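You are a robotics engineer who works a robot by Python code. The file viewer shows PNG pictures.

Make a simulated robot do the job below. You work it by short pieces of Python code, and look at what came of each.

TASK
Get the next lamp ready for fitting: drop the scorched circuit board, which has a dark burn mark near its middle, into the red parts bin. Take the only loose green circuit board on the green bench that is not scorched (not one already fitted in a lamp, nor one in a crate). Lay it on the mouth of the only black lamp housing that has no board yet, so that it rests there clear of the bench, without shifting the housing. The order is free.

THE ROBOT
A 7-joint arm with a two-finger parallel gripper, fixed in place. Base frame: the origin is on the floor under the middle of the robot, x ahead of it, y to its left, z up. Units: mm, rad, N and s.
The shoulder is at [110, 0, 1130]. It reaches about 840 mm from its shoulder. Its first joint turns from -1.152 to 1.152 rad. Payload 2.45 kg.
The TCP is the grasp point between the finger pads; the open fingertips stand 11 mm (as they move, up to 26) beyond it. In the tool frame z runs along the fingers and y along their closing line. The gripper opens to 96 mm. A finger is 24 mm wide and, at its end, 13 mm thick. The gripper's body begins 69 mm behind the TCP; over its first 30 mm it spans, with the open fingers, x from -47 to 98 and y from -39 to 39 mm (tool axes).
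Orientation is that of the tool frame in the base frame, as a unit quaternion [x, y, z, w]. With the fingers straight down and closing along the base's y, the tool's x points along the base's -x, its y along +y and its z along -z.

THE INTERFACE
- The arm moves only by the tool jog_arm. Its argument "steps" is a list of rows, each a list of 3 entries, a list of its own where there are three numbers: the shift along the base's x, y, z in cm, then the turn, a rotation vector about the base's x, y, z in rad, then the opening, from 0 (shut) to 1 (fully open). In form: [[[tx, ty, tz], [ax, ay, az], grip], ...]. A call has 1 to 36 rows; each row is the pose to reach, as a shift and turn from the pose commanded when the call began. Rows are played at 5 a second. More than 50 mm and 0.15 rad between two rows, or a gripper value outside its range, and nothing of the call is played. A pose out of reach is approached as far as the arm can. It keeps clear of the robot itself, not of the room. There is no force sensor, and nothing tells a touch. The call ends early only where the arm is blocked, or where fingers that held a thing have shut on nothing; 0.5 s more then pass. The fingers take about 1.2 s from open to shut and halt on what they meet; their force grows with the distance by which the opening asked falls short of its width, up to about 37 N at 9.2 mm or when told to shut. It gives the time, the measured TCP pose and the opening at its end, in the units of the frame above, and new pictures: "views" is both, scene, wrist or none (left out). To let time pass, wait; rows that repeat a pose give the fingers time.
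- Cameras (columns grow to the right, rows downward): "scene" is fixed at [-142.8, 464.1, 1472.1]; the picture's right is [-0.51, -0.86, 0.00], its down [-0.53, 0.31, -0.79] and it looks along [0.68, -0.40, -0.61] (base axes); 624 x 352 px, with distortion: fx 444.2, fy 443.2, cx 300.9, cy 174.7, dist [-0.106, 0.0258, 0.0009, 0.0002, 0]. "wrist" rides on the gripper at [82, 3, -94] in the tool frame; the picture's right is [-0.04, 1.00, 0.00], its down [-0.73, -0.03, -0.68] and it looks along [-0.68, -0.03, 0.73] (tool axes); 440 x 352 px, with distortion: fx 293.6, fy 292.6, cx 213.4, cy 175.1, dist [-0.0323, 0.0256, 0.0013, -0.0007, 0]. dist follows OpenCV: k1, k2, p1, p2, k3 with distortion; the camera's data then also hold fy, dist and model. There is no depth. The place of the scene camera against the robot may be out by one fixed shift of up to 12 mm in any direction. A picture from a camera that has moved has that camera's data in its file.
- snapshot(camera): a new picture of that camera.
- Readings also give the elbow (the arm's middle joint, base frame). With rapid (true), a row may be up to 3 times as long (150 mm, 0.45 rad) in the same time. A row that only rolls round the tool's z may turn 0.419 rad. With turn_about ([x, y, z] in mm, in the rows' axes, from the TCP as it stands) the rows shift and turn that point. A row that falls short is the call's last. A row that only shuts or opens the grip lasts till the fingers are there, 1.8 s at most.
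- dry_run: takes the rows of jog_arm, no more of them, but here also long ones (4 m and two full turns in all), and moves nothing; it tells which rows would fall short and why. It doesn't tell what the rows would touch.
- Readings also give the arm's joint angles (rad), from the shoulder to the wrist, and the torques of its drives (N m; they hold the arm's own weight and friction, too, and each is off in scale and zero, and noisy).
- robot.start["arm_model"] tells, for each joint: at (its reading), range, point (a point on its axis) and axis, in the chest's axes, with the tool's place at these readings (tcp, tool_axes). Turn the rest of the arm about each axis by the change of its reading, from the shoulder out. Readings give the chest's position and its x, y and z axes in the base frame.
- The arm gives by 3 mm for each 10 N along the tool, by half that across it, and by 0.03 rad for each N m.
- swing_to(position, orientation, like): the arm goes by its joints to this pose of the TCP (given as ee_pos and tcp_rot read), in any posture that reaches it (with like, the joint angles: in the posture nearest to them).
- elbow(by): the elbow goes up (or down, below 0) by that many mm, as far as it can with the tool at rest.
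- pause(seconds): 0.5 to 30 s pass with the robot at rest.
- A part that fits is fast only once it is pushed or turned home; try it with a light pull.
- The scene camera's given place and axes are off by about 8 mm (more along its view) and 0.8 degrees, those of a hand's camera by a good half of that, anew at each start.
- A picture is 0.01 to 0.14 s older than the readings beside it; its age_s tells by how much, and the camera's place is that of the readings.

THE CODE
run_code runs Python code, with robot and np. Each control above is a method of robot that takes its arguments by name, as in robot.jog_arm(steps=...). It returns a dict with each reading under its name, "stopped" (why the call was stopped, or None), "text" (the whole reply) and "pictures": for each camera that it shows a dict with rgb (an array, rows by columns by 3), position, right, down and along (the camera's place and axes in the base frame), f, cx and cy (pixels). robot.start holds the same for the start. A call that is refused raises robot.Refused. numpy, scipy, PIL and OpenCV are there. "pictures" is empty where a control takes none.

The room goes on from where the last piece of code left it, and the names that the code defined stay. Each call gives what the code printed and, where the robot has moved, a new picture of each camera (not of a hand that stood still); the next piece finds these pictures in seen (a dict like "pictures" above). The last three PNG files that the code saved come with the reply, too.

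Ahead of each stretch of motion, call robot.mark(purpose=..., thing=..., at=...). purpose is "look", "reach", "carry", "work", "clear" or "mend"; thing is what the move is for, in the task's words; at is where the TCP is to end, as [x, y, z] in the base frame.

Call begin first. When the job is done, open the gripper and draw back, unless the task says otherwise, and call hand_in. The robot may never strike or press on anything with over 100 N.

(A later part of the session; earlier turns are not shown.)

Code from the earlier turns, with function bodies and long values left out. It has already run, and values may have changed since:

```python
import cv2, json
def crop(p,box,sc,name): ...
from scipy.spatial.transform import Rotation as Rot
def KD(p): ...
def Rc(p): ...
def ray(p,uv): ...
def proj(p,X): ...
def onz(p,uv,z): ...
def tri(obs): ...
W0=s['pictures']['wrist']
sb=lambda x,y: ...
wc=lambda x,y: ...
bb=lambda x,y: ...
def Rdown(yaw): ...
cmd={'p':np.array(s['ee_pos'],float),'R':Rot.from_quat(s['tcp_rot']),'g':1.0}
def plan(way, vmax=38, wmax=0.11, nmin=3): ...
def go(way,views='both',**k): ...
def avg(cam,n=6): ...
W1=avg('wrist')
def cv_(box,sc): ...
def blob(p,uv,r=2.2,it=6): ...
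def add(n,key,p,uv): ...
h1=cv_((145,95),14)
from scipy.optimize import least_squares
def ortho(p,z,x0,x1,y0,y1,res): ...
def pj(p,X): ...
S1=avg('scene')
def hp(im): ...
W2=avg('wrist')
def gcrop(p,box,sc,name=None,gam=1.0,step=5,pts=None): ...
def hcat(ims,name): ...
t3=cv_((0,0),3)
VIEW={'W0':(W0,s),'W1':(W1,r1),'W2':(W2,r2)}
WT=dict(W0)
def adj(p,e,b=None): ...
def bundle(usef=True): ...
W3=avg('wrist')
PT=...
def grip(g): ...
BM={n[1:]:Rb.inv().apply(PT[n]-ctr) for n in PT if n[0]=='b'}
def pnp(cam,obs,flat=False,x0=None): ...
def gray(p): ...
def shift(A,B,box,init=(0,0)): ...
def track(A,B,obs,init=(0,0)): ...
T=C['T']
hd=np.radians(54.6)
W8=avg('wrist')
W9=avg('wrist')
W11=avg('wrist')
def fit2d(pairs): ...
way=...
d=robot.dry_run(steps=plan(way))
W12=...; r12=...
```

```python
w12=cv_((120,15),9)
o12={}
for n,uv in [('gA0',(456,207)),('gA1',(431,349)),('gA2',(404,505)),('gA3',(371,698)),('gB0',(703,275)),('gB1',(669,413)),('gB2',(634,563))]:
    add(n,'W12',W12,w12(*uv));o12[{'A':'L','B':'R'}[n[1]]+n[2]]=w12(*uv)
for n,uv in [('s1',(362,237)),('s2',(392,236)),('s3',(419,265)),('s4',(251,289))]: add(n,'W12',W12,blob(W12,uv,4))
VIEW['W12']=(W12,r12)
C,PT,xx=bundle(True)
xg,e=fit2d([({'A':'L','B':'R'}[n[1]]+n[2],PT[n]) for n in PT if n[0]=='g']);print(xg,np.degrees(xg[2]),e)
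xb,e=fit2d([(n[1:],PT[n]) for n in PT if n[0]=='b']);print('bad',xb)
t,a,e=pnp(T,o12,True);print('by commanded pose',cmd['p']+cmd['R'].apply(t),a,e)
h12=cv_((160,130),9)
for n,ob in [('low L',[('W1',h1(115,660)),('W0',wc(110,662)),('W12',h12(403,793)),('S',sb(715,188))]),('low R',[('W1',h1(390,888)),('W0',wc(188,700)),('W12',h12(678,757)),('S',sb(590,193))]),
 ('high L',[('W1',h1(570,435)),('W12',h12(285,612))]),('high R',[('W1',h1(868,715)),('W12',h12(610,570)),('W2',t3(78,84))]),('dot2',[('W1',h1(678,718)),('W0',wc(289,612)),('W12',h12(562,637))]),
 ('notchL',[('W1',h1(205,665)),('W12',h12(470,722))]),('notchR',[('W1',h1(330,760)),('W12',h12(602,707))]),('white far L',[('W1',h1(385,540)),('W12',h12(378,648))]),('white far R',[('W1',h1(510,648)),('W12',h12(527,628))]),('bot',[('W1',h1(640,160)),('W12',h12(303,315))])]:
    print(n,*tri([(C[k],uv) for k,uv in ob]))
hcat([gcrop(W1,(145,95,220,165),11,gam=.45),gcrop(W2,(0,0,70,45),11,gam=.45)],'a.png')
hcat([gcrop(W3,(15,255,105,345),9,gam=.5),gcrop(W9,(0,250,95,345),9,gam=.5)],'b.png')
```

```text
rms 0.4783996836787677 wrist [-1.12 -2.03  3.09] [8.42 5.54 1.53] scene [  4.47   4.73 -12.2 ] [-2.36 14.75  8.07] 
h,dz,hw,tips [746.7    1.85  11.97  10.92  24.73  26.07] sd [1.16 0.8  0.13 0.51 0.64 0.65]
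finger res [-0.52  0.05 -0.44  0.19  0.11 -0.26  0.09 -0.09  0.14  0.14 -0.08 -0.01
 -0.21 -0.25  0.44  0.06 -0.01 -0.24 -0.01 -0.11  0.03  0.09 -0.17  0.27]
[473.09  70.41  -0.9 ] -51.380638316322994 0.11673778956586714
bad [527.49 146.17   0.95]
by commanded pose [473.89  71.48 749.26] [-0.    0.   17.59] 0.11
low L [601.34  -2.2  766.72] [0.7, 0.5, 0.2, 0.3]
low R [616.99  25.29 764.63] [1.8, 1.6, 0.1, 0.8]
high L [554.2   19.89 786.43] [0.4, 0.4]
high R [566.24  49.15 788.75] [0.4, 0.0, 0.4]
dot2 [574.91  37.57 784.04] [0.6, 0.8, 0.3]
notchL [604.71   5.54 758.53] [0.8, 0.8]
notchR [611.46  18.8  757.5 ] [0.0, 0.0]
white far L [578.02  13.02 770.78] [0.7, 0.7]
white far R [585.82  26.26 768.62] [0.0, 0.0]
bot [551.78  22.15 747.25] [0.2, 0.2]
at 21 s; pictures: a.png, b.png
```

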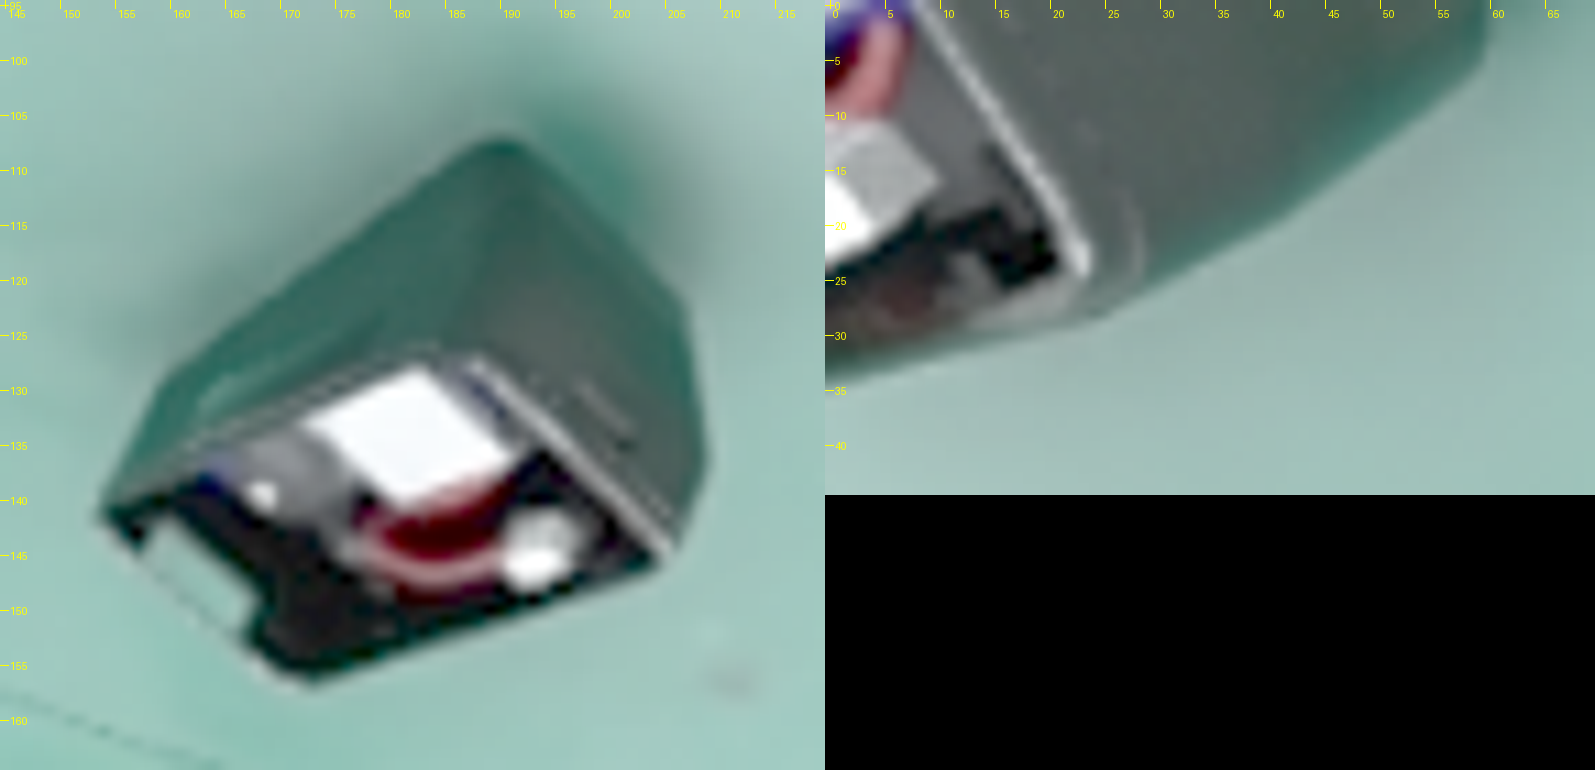

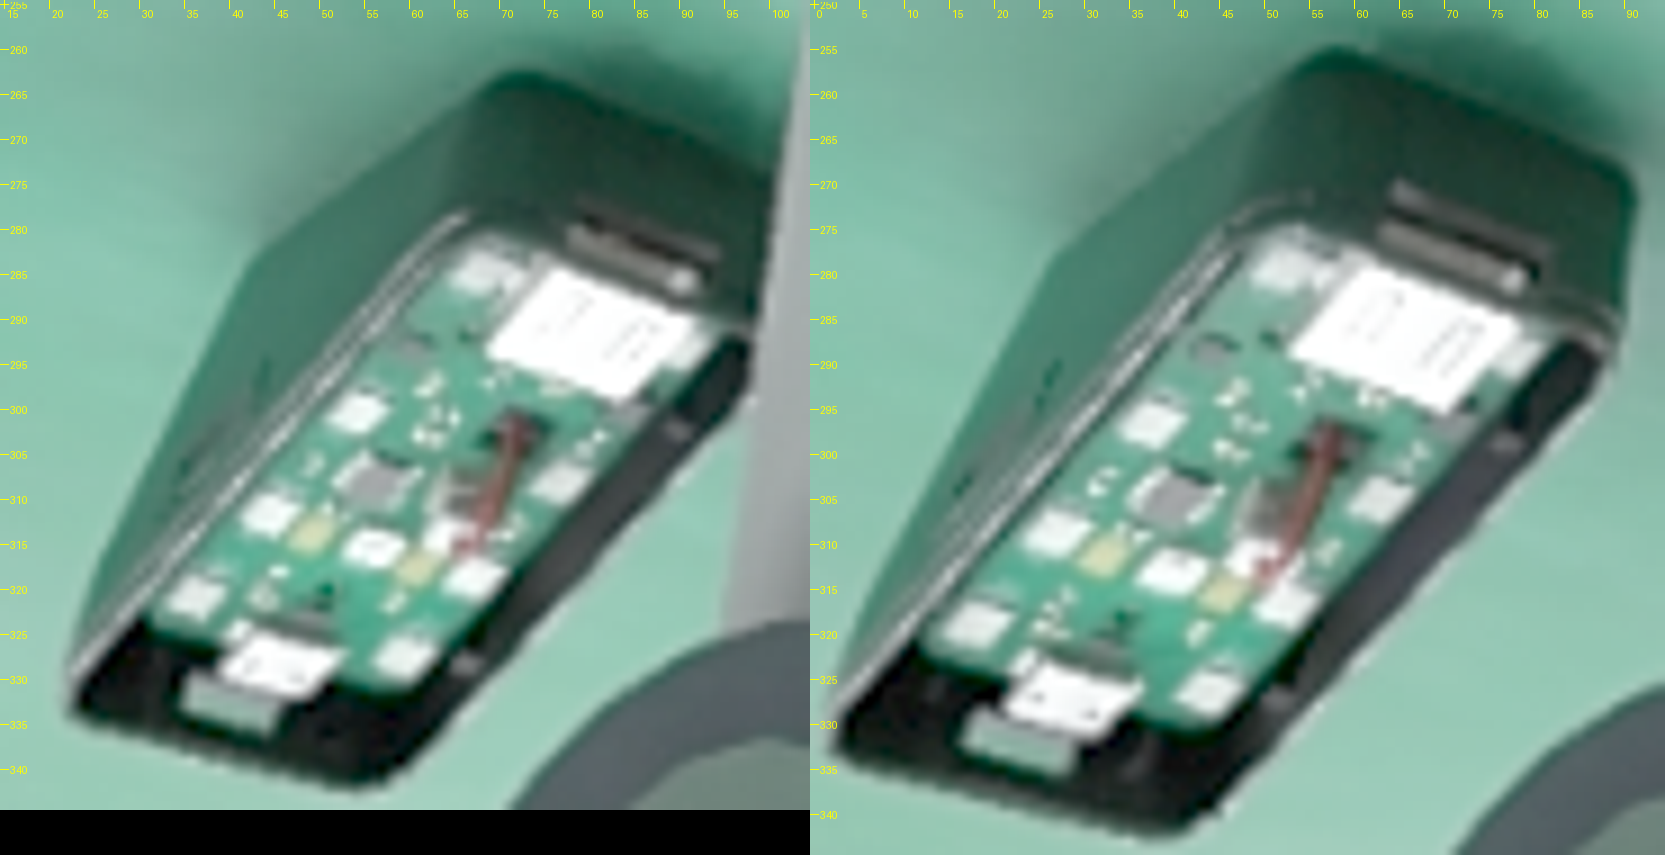

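```python
hg=np.radians(-51.5);tg=np.array([473.7,71.2,777.7])+19.5*np.array([np.cos(hg),np.sin(hg),0])
r13=go([(tg+[0,2,26],Rdown(hg+.02),cmd['g']),(tg,Rdown(hg),cmd['g'])],vmax=24)
W13=avg('wrist',10)
def leds(p,t,cam=None,keys=('L0','L1','L2','R0','R1','R2')):
    return {k:blob(p,pj(T,Rot.from_quat([0,1,0,0]).apply(BM[k])+t)[0],6) for k in keys}
for p in (W8,W13): print(pnp(T,leds(p,[19.5,0,30.5]),True))
hcat([gcrop(W8,(155,25,270,180),6,step=10,gam=.7),gcrop(W13,(155,25,270,180),6,step=10,gam=.7)],'a.png')
```

```text
7 rows; stopped None cmd [485.84  55.94 777.7 ] 
 time_s: 22.5
ee_pos: [486.0, 56.6, 777.2]
tcp_rot: [0.434, 0.901, -0.001, -0.002]
grip_width: 28.3
joint angles: [-0.208, 1.012, -0.073, 1.906, 0.269, 0.239, 0.803]
joint torques: [0.41, -10.77, -0.36, -1.5, -0.05, -0.11, -0.06]
elbow: [391.2, 57.5, 1278.7]
joints allow a turn about the tool's z of: [2.967, -5.061]
chest position: [109.1, -0.5, 1131.0]
chest axes: [[1.0, 0.0, 0.0], [0.0, 1.0, 0.0], [0.0, 0.0, 1.0]]
(array([19.96, -0.01, 29.64]), array([-0.  ,  0.  , -0.45]), 0.11)
(array([18.9 , -0.03, 29.35]), array([-0.  ,  0.  ,  0.07]), 0.12)
at 23 s; pictures: scene, wrist, a.png
```

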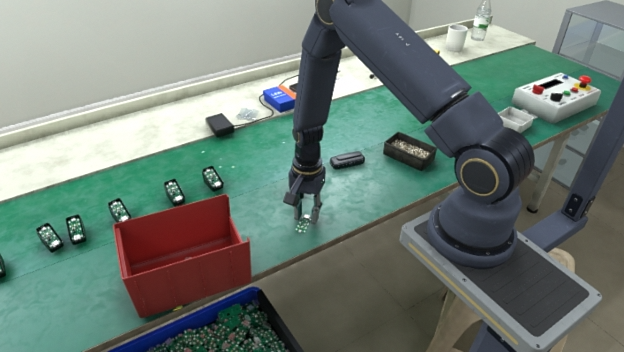

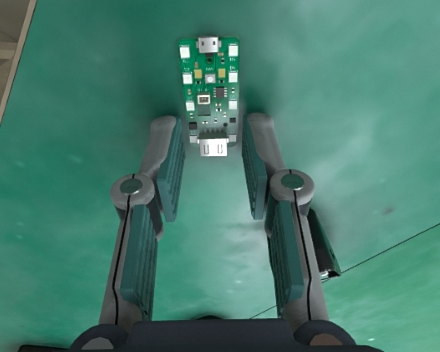

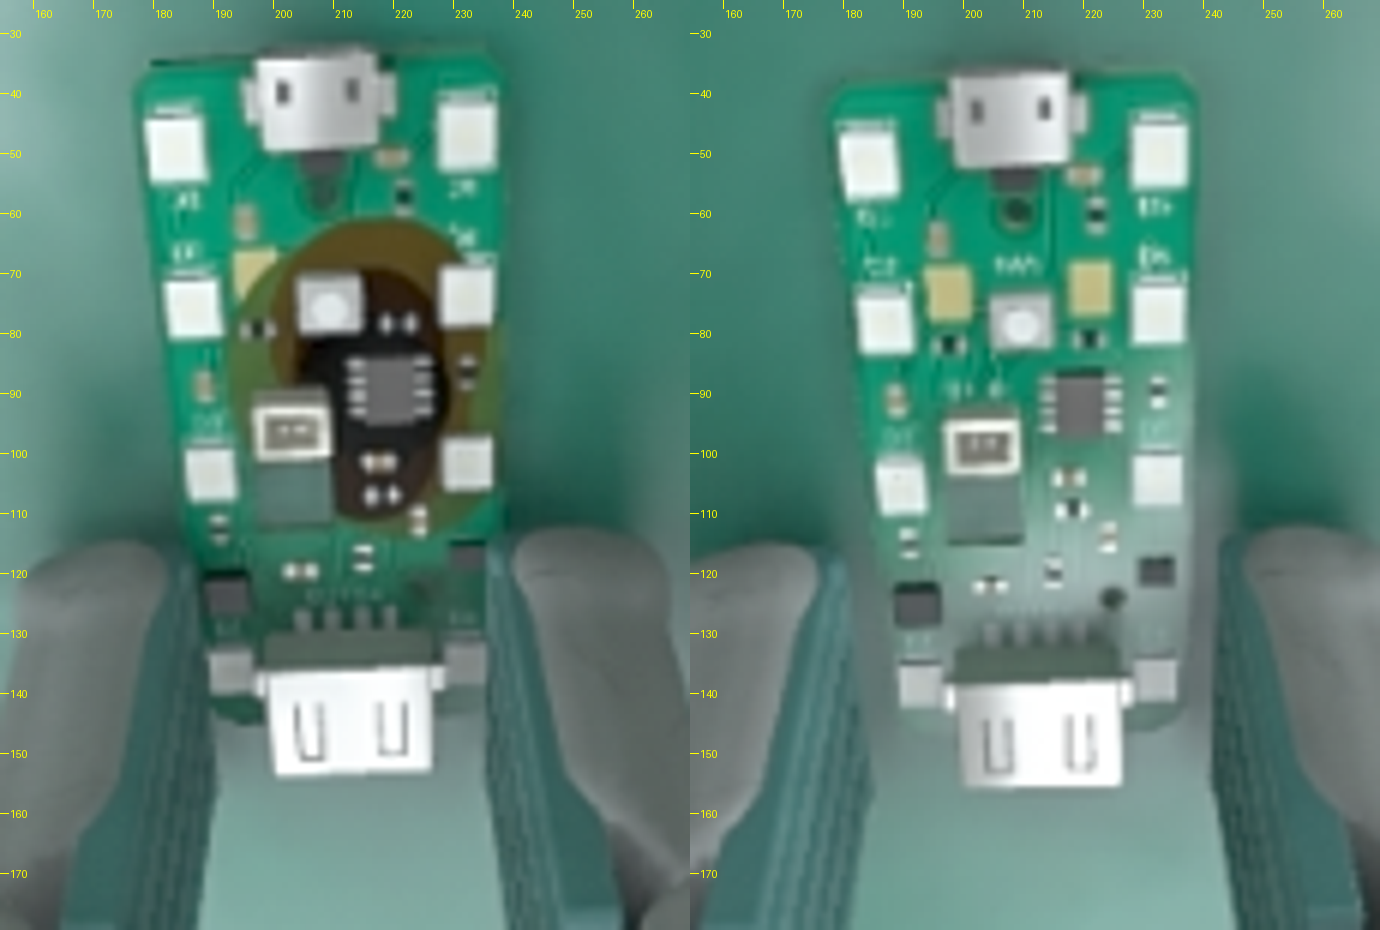

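```python
r14=grip(8/96)
W14=avg('wrist',10)
print(pnp(T,leds(W14,[19,0,29.4]),True),pnp(T,leds(W14,[19,0,29.4])))
def mouth(x):  # centre, heading, slope, length, width
    R=Rot.from_euler('z',x[3])*Rot.from_euler('y',x[4])
    return R,R.apply([[-x[5]/2,-x[6]/2,0],[x[5]/2,-x[6]/2,0],[x[5]/2,x[6]/2,0],[-x[5]/2,x[6]/2,0]])+x[:3]
g1=cv_((145,95),11);g2=lambda x,y:((x-825)/11-.5,y/11-.5)
# edges: 0 left side, 1 low end, 2 right side, 3 high end (outer rim)
EDG=[('W1',2,g1(380,668)),('W1',2,g1(620,586)),('W1',1,g1(125,548)),('W1',1,g1(262,668)),('W1',0,g1(130,478)),('W1',0,g1(380,355)),('W1',3,g1(520,388)),('W1',3,g1(660,522)),
('W12',0,h12(310,657)),('W12',0,h12(385,765)),('W12',1,h12(440,790)),('W12',1,h12(640,762)),('W12',3,h12(330,600)),('W12',3,h12(580,568)),('W12',2,h12(622,610)),('W12',2,h12(668,735)),
('W2',2,g2(850,378)),('W2',2,g2(1050,335)),('W2',3,g2(945,20)),('W2',3,g2(1080,215)),
('S',1,sb(610,190)),('S',1,sb(700,188))]
def dline(cam,A,B,uv):
    a,b=pj(cam,np.array([A,B]));d=(b-a)/np.linalg.norm(b-a);e=np.array(uv)-a;return d[0]*e[1]-d[1]*e[0]
def mres(x):
    R,Q=mouth(x);return [dline(C[k],Q[i],Q[(i+1)%4],uv) for k,i,uv in EDG]
o=least_squares(mres,[585,23,776,-.46,.38,59,31]);M=o.x;print(M,np.degrees(M[3:5]),o.fun)
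Q=mouth(M)[1]
hcat([gcrop(W1,(145,95,220,165),9,gam=.45,pts=[(pj(C['W1'],Q),'red')]),gcrop(W12,(180,155,250,225),9,gam=.45,pts=[(pj(C['W12'],Q),'red')])],'a.png')
hcat([gcrop(W0,(300,100,345,145),14,gam=.45,pts=[(pj(C['W0'],Q),'red')]),gcrop(S1,(280,170,315,205),18,gam=.45,pts=[(pj(C['S'],Q),'red')])],'b.png')
gcrop(W14,(265,185,355,295),8,'c.png',gam=.45,pts=[(pj(adj(W14,xx[:6]),Q),'red')])
```

```text
None time_s: 23.5
ee_pos: [485.9, 56.5, 777.4]
tcp_rot: [0.433, 0.901, -0.001, 0.003]
grip_width: 12.8
joint angles: [-0.213, 1.011, -0.075, 1.913, 0.269, 0.227, 0.806]
joint torques: [-0.18, -10.31, -0.58, -1.82, -0.03, 0.01, 0.0]
elbow: [393.9, 57.3, 1277.1]
joints allow a turn about the tool's z of: [2.967, -5.061]
chest position: [109.1, -0.5, 1131.0]
chest axes: [[1.0, 0.0, 0.0], [0.0, 1.0, 0.0], [0.0, 0.0, 1.0]]
(array([19.18, -0.25, 29.47]), array([ 0.  ,  0.  , -0.18]), 0.13) (array([19.41, -0.26, 29.2 ]), array([ 0.35,  1.02, -0.09]), 0.09)
[584.41  22.79 776.42  -0.45   0.39  61.32  32.8 ] [-25.74  22.58] [ 0.29  0.04 -0.21 -0.12  0.04  1.45  0.63  0.89 -0.6  -0.77  0.38 -0.06
 -0.21 -0.23 -0.94 -0.38  0.04  0.46 -0.51 -0.09  0.48  0.12]
at 24 s; pictures: scene, wrist, a.png, b.png, c.png
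```

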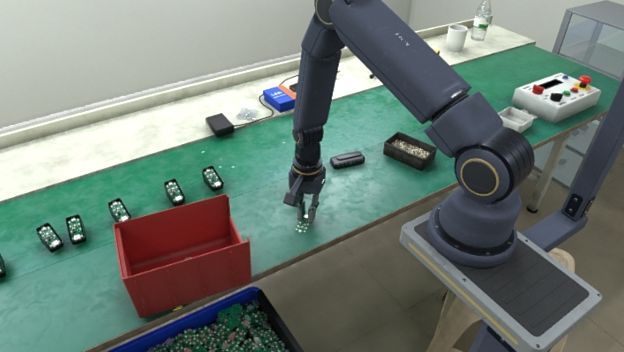

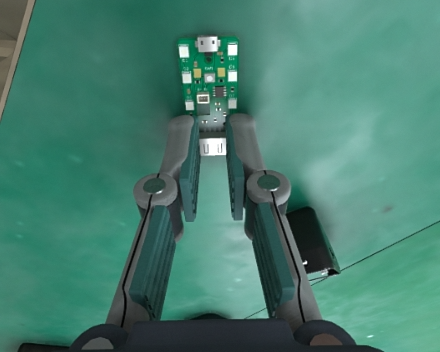

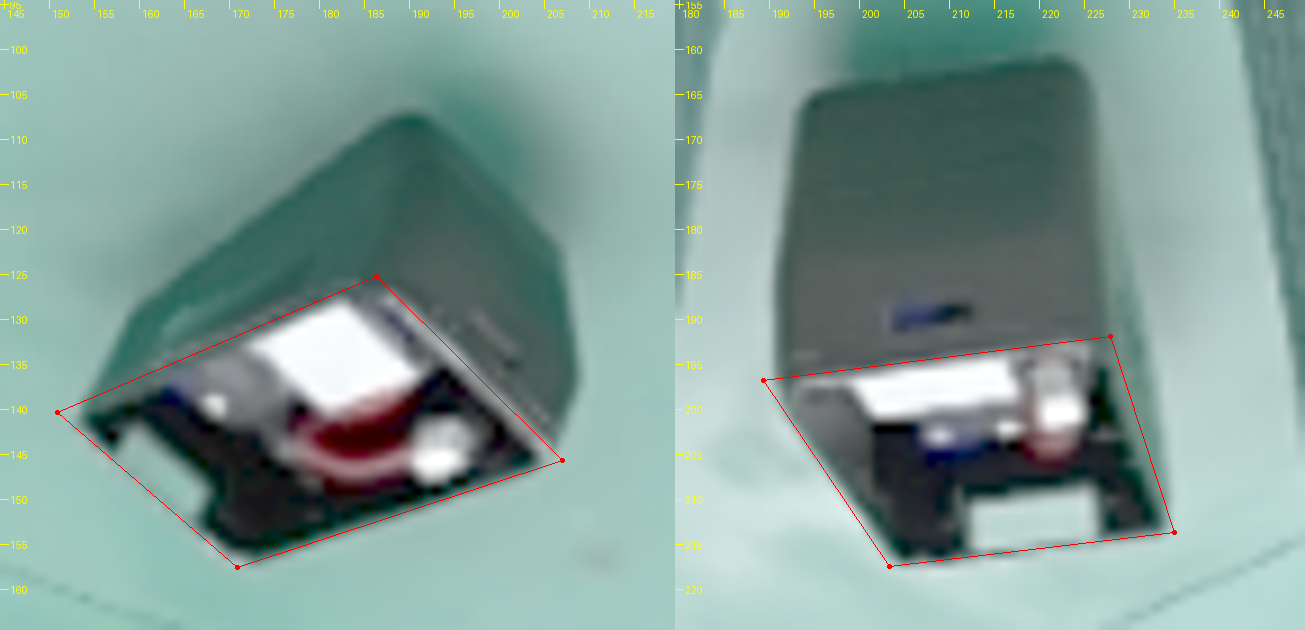

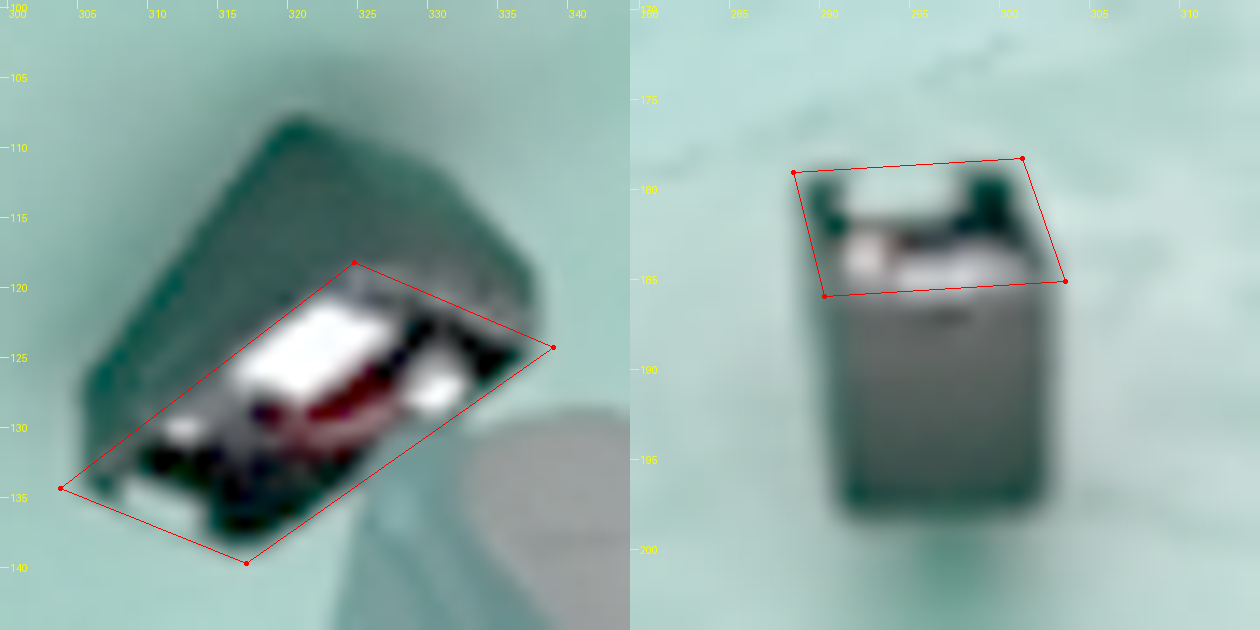

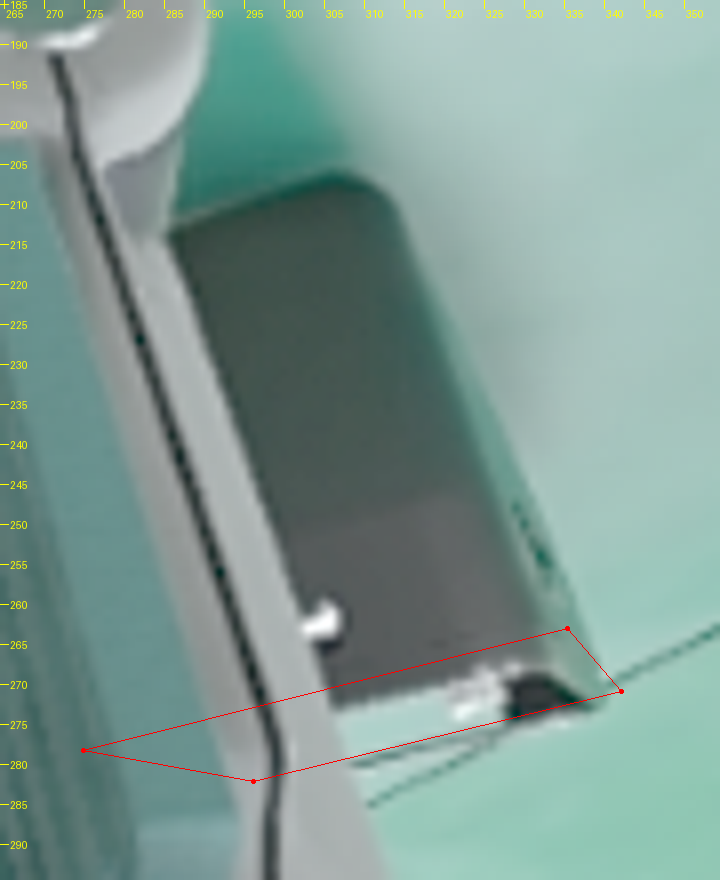

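```python
tb=np.array([19.2,-.25,29.45]);R0=Rot.from_quat([0,1,0,0])
def Rt(yaw,tilt): return Rot.from_euler('z',yaw,degrees=True)*Rot.from_euler('y',tilt,degrees=True)*R0
Rm=mouth(M)[0];Rp=Rm*R0
hov=M[:3]+[.4,.5,0]+Rm.apply([0,0,18])-Rp.apply(tb)
way=[((497,53,820),Rt(-47,3),cmd['g']),((565,28,843),Rt(-33,15),cmd['g']),(hov,Rp,cmd['g'])]
rows=plan(way,vmax=26)
g=np.array([[x,y,0] for x in np.linspace(-31,27,15) for y in(-19,0,19)])+tb
for q in rows:
    P=(Rot.from_rotvec(q[1])*cmd['R']).apply(g)+cmd['p']+10*np.array(q[0]);L=Rm.inv().apply(P-M[:3]);m=(L[:,0]>-38)
    print(round(P[:,2].min()),round(L[m,2].min()) if m.any() else None,end=' | ')
d=robot.dry_run(steps=rows);print(d['text'],hov)
if 'every row' in d['text']:
    robot.mark(purpose='carry',thing='green circuit board that is not scorched',at=(hov-Rm.apply([0,0,18])).tolist())
    r15=go(way,vmax=26)
    W15=avg('wrist',10);S15=avg('scene',10)
    print(pnp(T,leds(W15,tb),True))
    gcrop(W15,(140,5,285,185),6,'a.png',gam=.5,step=10,pts=[(pj(adj(W15,xx[:6]),Q),'red')])
    gcrop(S15,(265,140,330,205),14,'b.png',gam=.6)
```

```text
758 None | 776 None | 791 None | 801 None | 808 None | 811 23 | 809 27 | 799 25 | 787 21 | 781 18 | every row is in reach [617.29   7.91 812.86]
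10 rows; stopped None cmd [617.29   7.91 812.86] 
 time_s: 26.0
ee_pos: [617.2, 9.1, 811.9]
tcp_rot: [0.218, 0.956, 0.043, -0.191]
grip_width: 12.8
joint angles: [0.082, 1.4, 0.094, 0.775, 0.061, 1.333, 0.375]
joint torques: [0.17, -14.34, 0.22, -4.04, 0.17, 0.4, -0.02]
elbow: [431.6, -23.2, 1157.3]
joints allow a turn about the tool's z of: [2.793, -3.665]
chest position: [109.1, -0.5, 1131.0]
chest axes: [[1.0, 0.0, 0.0], [0.0, 1.0, 0.0], [0.0, 0.0, 1.0]]
(array([19.27, -0.27, 29.41]), array([-0.,  0.,  0.]), 0.16)
at 26 s; pictures: scene, wrist, a.png, b.png
```

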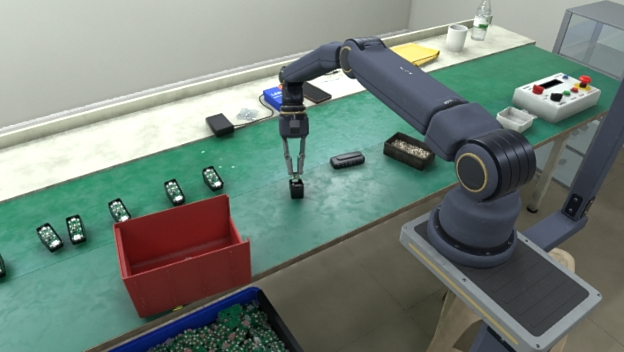

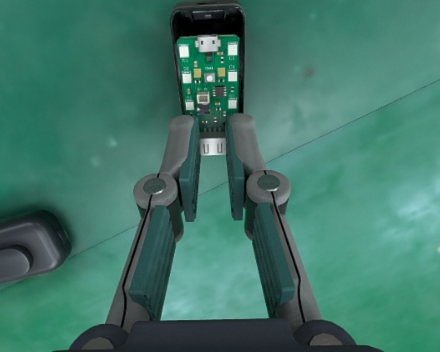

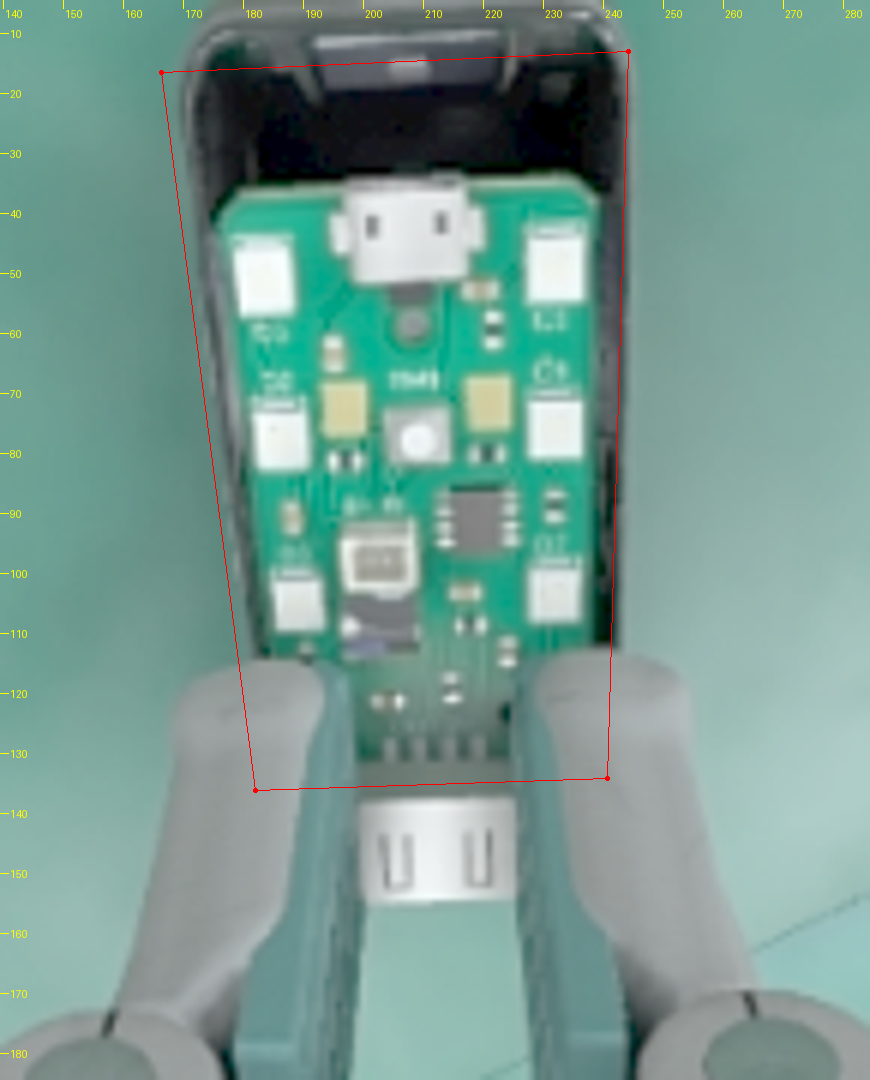

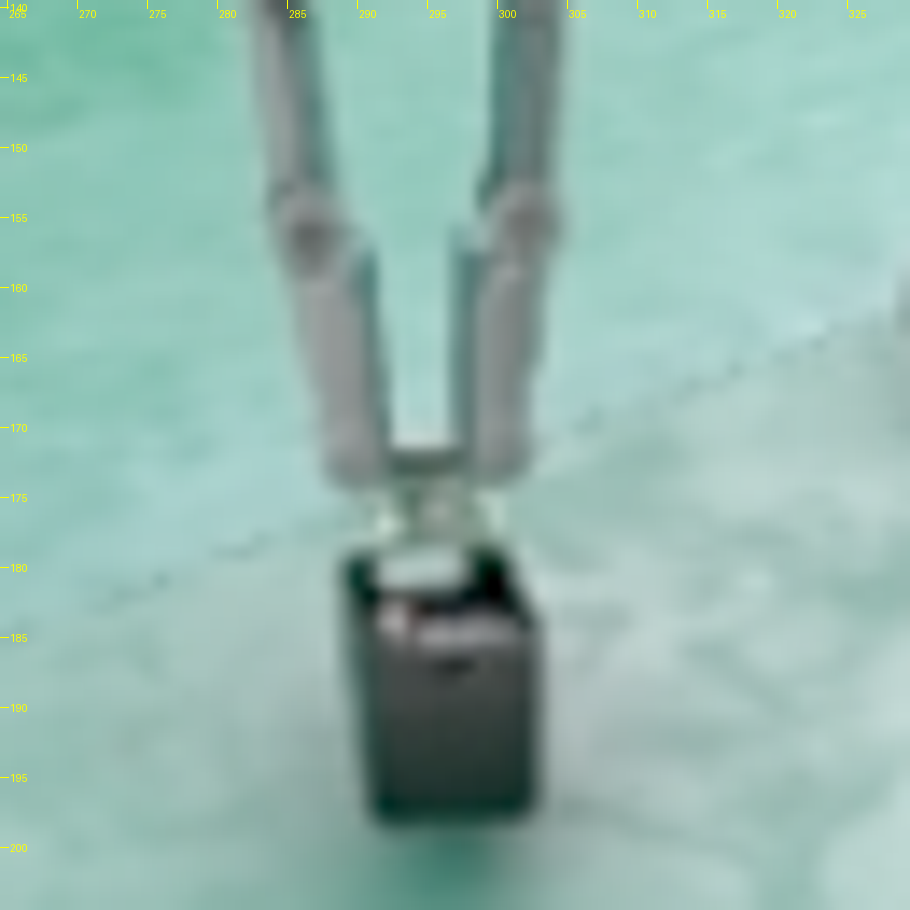

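```python
W15=avg('wrist',20)
gcrop(W15,(160,0,255,60),14,'a.png',gam=.45)
gcrop(W15,(160,50,255,125),13,'b.png',gam=.45)
gr=gray(W15)
print(gr[0:24,198:216].mean(1).round())
for v in (25,45,70,95,108): print(v,gr[v-1:v+2,166:186].mean(0).round(),gr[v-1:v+2,234:250].mean(0).round())
c15=adj(W15,xx[:6]);Rt15=Rc(W15)@Rc(WT).T;print(W15['position']-Rt15@WT['position'],(Rot.from_matrix(Rt15)*cmd['R'].inv()).as_rotvec()*1e3)
gcrop(W15,(0,0,440,260),3,'c.png',step=20,pts=[(pj(c15,PT[n]),'red') for n in PT if n[0]=='s'])
```

```text
[60. 53. 46. 27. 54. 79. 61. 44. 40. 34. 52. 91. 50. 36. 40. 56. 48. 39.
 29.  9.  1.  1.  1.  2.]
25 [68. 67. 66. 63. 44. 51. 20.  9. 11. 12.  9.  4.  3.  3.  2.  1.  1.  1.
  0.  0.] [ 0.  0.  0.  0.  1.  1.  2.  3.  7. 16. 43. 79. 77. 76. 78. 79.]
45 [ 65.  65.  63.  63.  63.  64.  56.  38.  46.  58.  69.  82. 112. 145.
 164. 189. 190. 188. 189. 190.] [213. 216. 210. 136.  68.  29.  20.  24.  21.  18.  40.  82.  81.  79.
  79.  80.]
70 [ 63.  62.  60.  60.  60.  60.  60.  60.  61.  64.  42.  52.  89.  92.
  74.  79. 106.  98. 124. 126.] [129. 112. 108.  74.  62.  44.  36.  38.  37.  28.  59.  90.  90.  88.
  89.  89.]
95 [70. 69. 69. 68. 68. 67. 66. 64. 63. 63. 61. 61. 63. 54. 34. 31. 43. 60.
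 64. 73.] [83. 76. 74. 67. 44. 16. 21. 17. 18. 51. 84. 96. 97. 97. 98. 99.]
108 [77. 76. 76. 75. 74. 73. 70. 69. 67. 65. 64. 63. 63. 64. 64. 43. 25. 21.
 43. 70.] [118. 119.  88.  54.  29.   6.   2.   1.  16.  61.  99. 101. 102. 103.
 105. 107.]
[615.62   8.65 811.29] [ 1.28  0.85 -2.  ]
at 26 s; pictures: a.png, b.png, c.png
```

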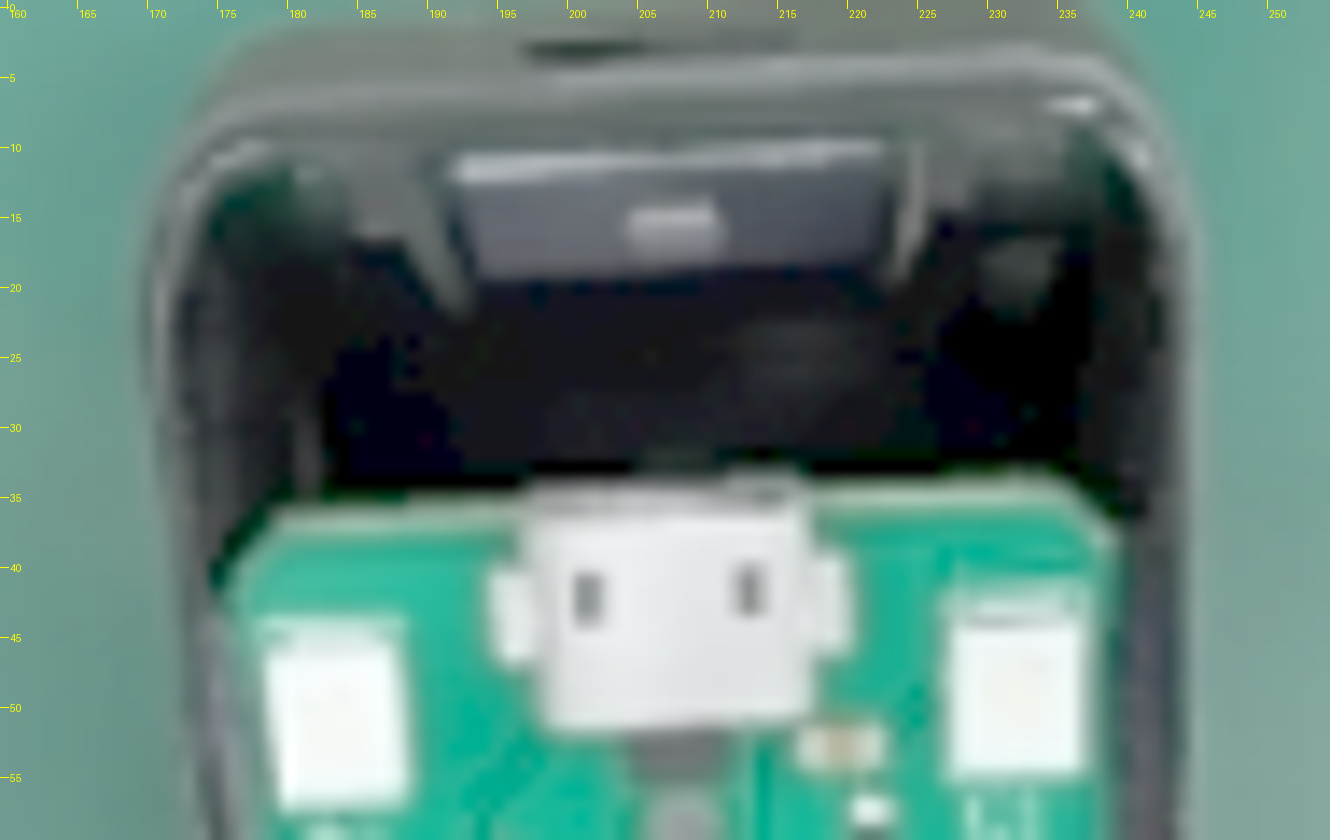

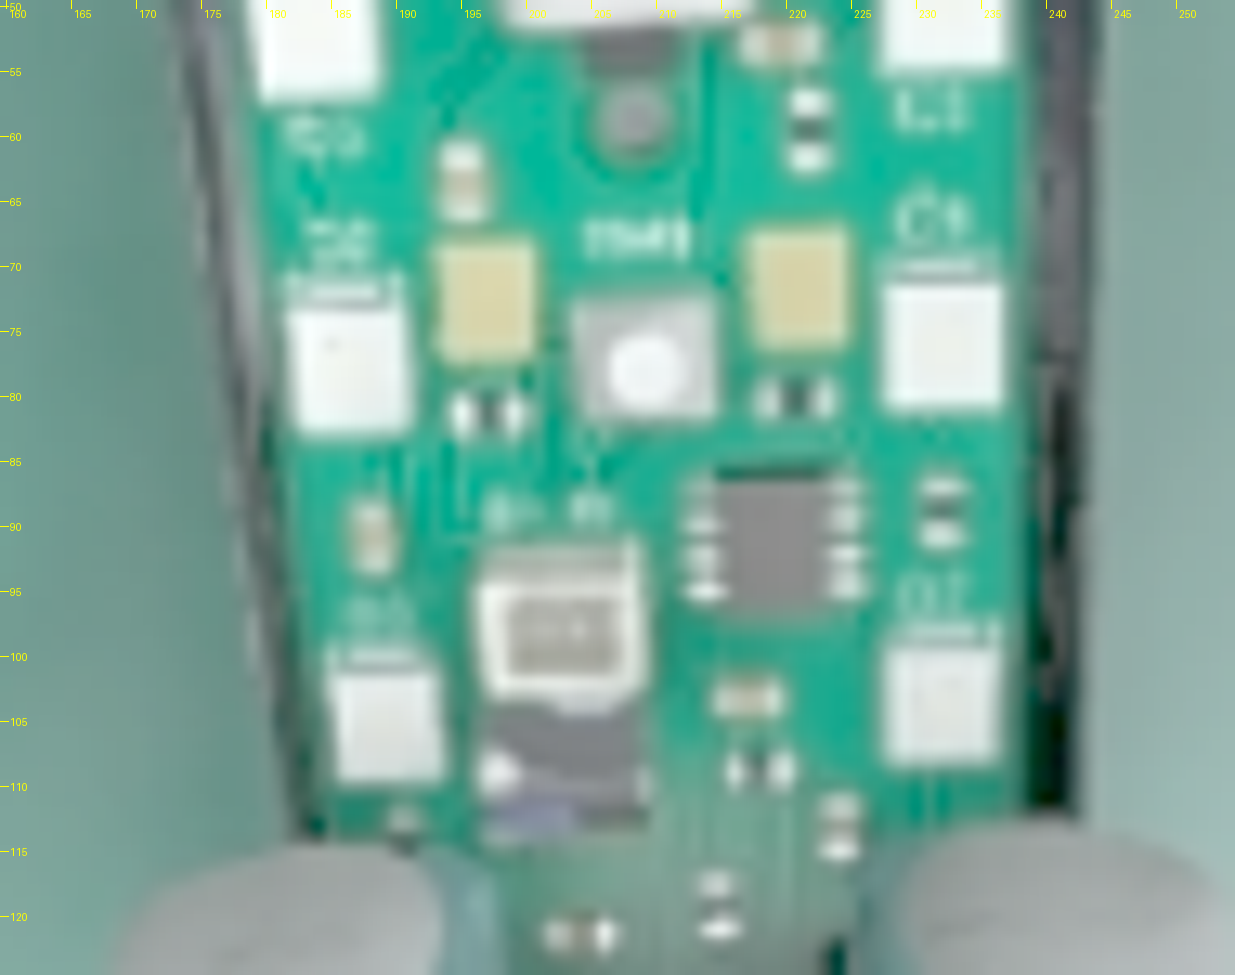

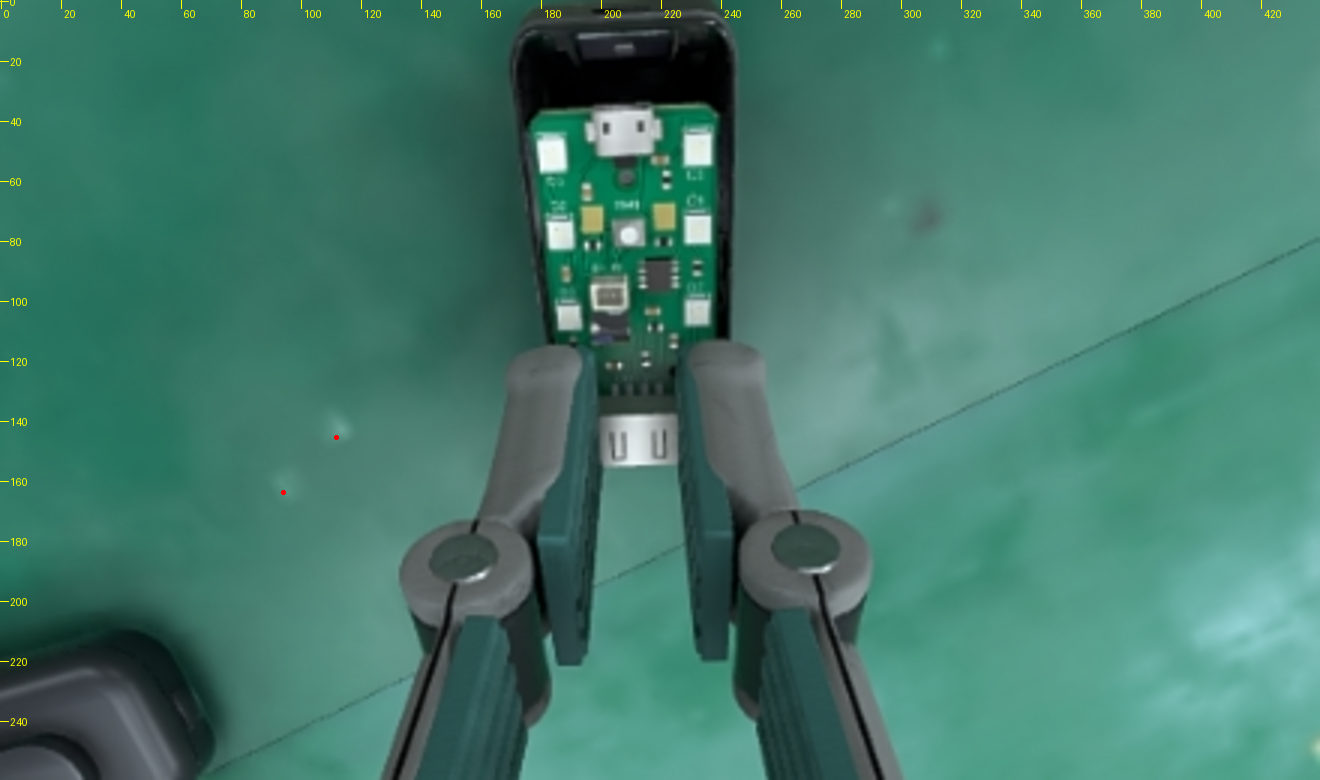

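```python
def spot(p,uv,sig,sign=1,rad=4):
    g=p['rgb'][:,:,1].astype(np.float32);d=sign*(cv2.GaussianBlur(g,(0,0),sig)-cv2.GaussianBlur(g,(0,0),sig*1.8))
    x0,y0=int(round(uv[0])),int(round(uv[1]));a=d[y0-rad:y0+rad+1,x0-rad:x0+rad+1];j,i=np.unravel_index(a.argmax(),a.shape);x,y=x0-rad+i,y0-rad+j
    q=lambda a,b,c:.5*(a-c)/(a-2*b+c)
    return (x+q(*d[y,x-1:x+2]),y+q(*d[y-1:y+2,x]))
VIEW['W15']=(W15,r15);VIEW['W14']=(W14,r14)
for n,k,uv,sig,sg in [('s5','W15',(112,142),2.5,1),('s6','W15',(95,161),2.5,1),('s8','W15',(308.5,72),3,-1),('s8','W2',(62.5,81),2.5,-1),('s8','W14',(387,209),2.5,-1),('s8','W1',(210.5,156),1.5,-1),('s9','W15',(312,15.5),2.5,1),('s9','W2',(101,70.5),2,1),('s7','W12',(315,104),2,1)]:
    u=spot(VIEW[k][0],uv,sig,sg);add(n,k,VIEW[k][0],u);print(n,k,np.array(u))
for k,uv in leds(W14,[19,0,29.4]).items(): add('g'+{'L':'A','R':'B'}[k[0]]+k[1],'W14',W14,uv)
C,PT,xx2=bundle(True);T2=C['T']
g14=cv_((265,185),8)
EDG2=[e for e in EDG if not(e[0]=='W1' and e[1]==0) and e[1]!=3]+[('W15',0,(169.6,25)),('W15',0,(172.2,45)),('W15',0,(175.6,70)),('W15',0,(179.1,95)),('W15',0,(181,108)),('W15',2,(244.1,25)),('W15',2,(244.2,45)),('W15',2,(243.9,70)),('W15',2,(243.2,95)),('W15',2,(242.9,108)),
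 ('W15',3,(185,6.7)),('W15',3,(228,4.1)),('W14',1,g14(360,766)),('W14',1,g14(560,722)),('W14',3,g14(345,708)),('W14',3,g14(435,688)),('W12',3,h12(330,607)),('W12',3,h12(580,574)),('W1',3,g1(520,402)),('W1',3,g1(650,530)),('W2',3,g2(935,25)),('W2',3,g2(1060,210))]
def mres2(x):
    R,Q=mouth(x);return [dline(C[k],Q[i],Q[(i+1)%4],uv) for k,i,uv in EDG2]
o=least_squares(mres2,M);M2=o.x;print(M2,np.degrees(M2[3:5]),'\n',o.fun)
Rm2,Q2=mouth(M2)
def totool(cam,X): return (np.array(X)-cam['position'])@Rc(cam)@Rc(T2).T+T2['position']
Qt=totool(C['W15'],Q2);print(Qt,Qt.mean(0))
print('board',pnp(T2,leds(W15,tb),True),pnp(T2,leds(W15,tb)))
print('board ends',onz(T2,(206,36),28.0),onz(T2,(212,154.3),23.1))
hcat([gcrop(W1,(145,95,220,165),8,gam=.45,pts=[(pj(C['W1'],Q2),'red')]),gcrop(W12,(180,155,250,225),8,gam=.45,pts=[(pj(C['W12'],Q2),'red')]),gcrop(W14,(280,225,350,295),8,gam=.45,pts=[(pj(C['W14'],Q2),'red')])],'a.png')
```

```text
s5 W15 [112.5  142.34]
s6 W15 [ 94.76 161.33]
s8 W15 [308.95  72.45]
s8 W2 [62.96 81.82]
s8 W14 [387.12 208.58]
s8 W1 [211.16 156.52]
s9 W15 [312.17  15.66]
s9 W2 [100.9   70.01]
s7 W12 [316.07 103.81]
rms 0.5296413684663751 wrist [-0.95 -1.76  2.82] [9.24 4.6  1.34] scene [  3.82   4.16 -10.23] [-2.72 15.72  7.33] 
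h,dz,hw,tips [747.45   2.19  11.97  10.71  24.52  25.87] sd [0.79 0.45 0.13 0.59 0.7  0.71]
finger res [-0.48  0.01 -0.66  0.16  0.14 -0.31 -0.06 -0.1   0.11  0.15 -0.22  0.01
 -0.22 -0.25  0.35  0.07 -0.05 -0.23 -0.14 -0.1   0.    0.09 -0.26  0.28]
[582.61  23.78 779.17  -0.44   0.41  61.81  31.83] [-25.3   23.56] 
 [-0.29 -0.73 -0.1   0.1  -0.72 -0.31  0.09 -0.25 -0.42 -0.39 -0.18  0.43
  0.39 -0.    0.03  0.16  0.18  0.09 -0.03 -0.48  0.09  0.38  0.26  0.27
  0.32  0.67 -0.25  0.36  0.91  0.58  0.07  0.03 -0.28 -0.39 -1.02 -0.97]
[[ 52.47 -16.22  43.46]
 [ -9.32 -15.68  44.51]
 [ -9.04  16.15  44.62]
 [ 52.75  15.6   43.56]] [21.71 -0.04 44.04]
board (array([19.29, -0.19, 29.13]), array([-0.  ,  0.  ,  0.04]), 0.17) (array([19.6 , -0.16, 28.77]), array([-0.18,  1.36,  0.02]), 0.12)
board ends [45.48 -0.5  28.  ] [-8.75 -0.39 23.1 ]
at 26 s; pictures: a.png
```

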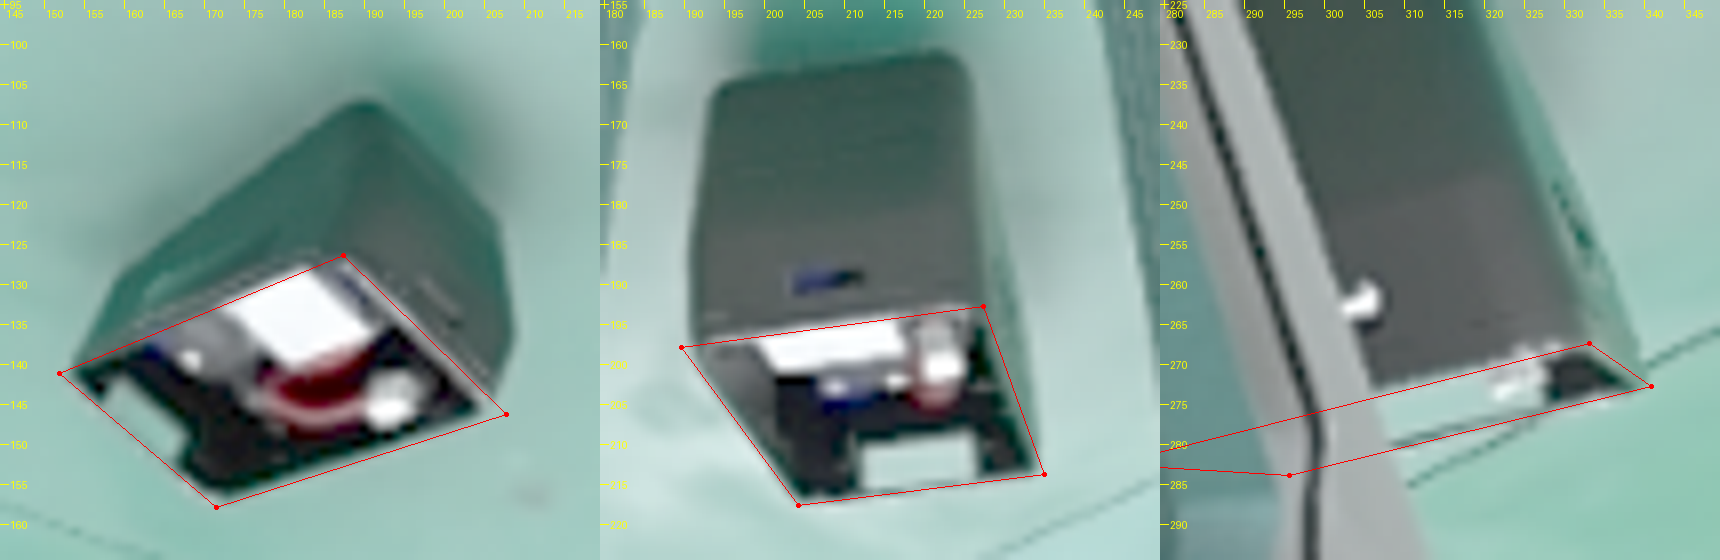

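```python
Rn=Rt(np.degrees(M[3])+.4,np.degrees(M[4])+.5)
bc=cmd['p']+cmd['R'].apply(tb+[2.8,.15,14.8]);tg=bc-Rn.apply(tb)
mid=(cmd['p']+tg)/2+cmd['R'].apply([1.2,0,0])
robot.mark(purpose='carry',thing='green circuit board that is not scorched',at=tg.tolist())
r16=go([(mid,Rn,cmd['g']),(tg,Rn,cmd['g'])],vmax=6)
W16=avg('wrist',16);S16=avg('scene',12)
print(pnp(T2,leds(W16,tb),True),shift(W15,W16,(200,40,225,150)))
print('housing',shift(S15,S16,(286,188,308,203)))
gcrop(W16,(150,5,275,170),6.5,'a.png',gam=.5,step=10)
gcrop(S16,(270,155,325,205),16,'b.png',gam=.6)
gr=gray(W16);print(gr[10:40,186:196].mean(1).round())
for v in (45,70,95,108): print(v,gr[v-1:v+2,162:184].mean(0).round(),gr[v-1:v+2,238:254].mean(0).round())
```

```text
5 rows; stopped None cmd [610.15  11.74 800.01] 
 time_s: 27.3
ee_pos: [609.8, 11.3, 798.6]
tcp_rot: [0.214, 0.956, 0.044, -0.195]
grip_width: 12.8
joint angles: [0.079, 1.412, 0.096, 0.799, 0.061, 1.306, 0.367]
joint torques: [-0.08, -13.87, 0.36, -3.75, 0.16, 0.41, 0.0]
elbow: [431.0, -22.8, 1155.0]
joints allow a turn about the tool's z of: [2.793, -3.665]
chest position: [109.1, -0.5, 1131.0]
chest axes: [[1.0, 0.0, 0.0], [0.0, 1.0, 0.0], [0.0, 0.0, 1.0]]
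(array([19.28, -0.18, 29.16]), array([-0.  ,  0.  ,  0.05]), 0.18) (0.972, array([ 0.02, -0.05]))
housing (1.0, array([-0.02,  0.01]))
[66. 64. 62. 62. 67. 66. 55. 54. 54. 52. 53. 64. 60. 48. 40. 50. 35. 34.
 28. 24. 24. 19. 16. 11.  7. 17. 61. 85. 72. 71.]
45 [ 71.  70.  69.  68.  68.  67.  47.  30.  20.  11.  10.   9.   6.   8.
  31.  84. 112. 145. 165. 191. 190. 190.] [69. 26.  5.  1.  4.  9. 20. 25. 30. 36. 61. 82. 83. 82. 82. 81.]
70 [ 67.  66.  65.  63.  61.  60.  61.  61.  62.  57.  31.  39.  49.  47.
  48.  47.  46.  44.  70.  80. 105.  98.] [57. 28.  9.  9.  9. 10. 15. 19. 14. 47. 77. 86. 86. 86. 87. 88.]
95 [70. 68. 67. 67. 66. 64. 64. 63. 63. 62. 62. 62. 64. 36. 28. 39. 43. 40.
 32. 21. 32. 58.] [43. 13.  3.  3.  4.  6.  7. 16. 52. 84. 91. 91. 92. 92. 93. 94.]
108 [71. 70. 69. 70. 69. 69. 68. 67. 66. 65. 63. 62. 60. 59. 49. 27. 12.  9.
 20. 12.  3.  9.] [ 27.   6.   2.   2.   4.   2.   5.  33.  61.  99.  99.  97.  99. 100.
 101. 103.]
at 27 s; pictures: scene, wrist, a.png, b.png
```

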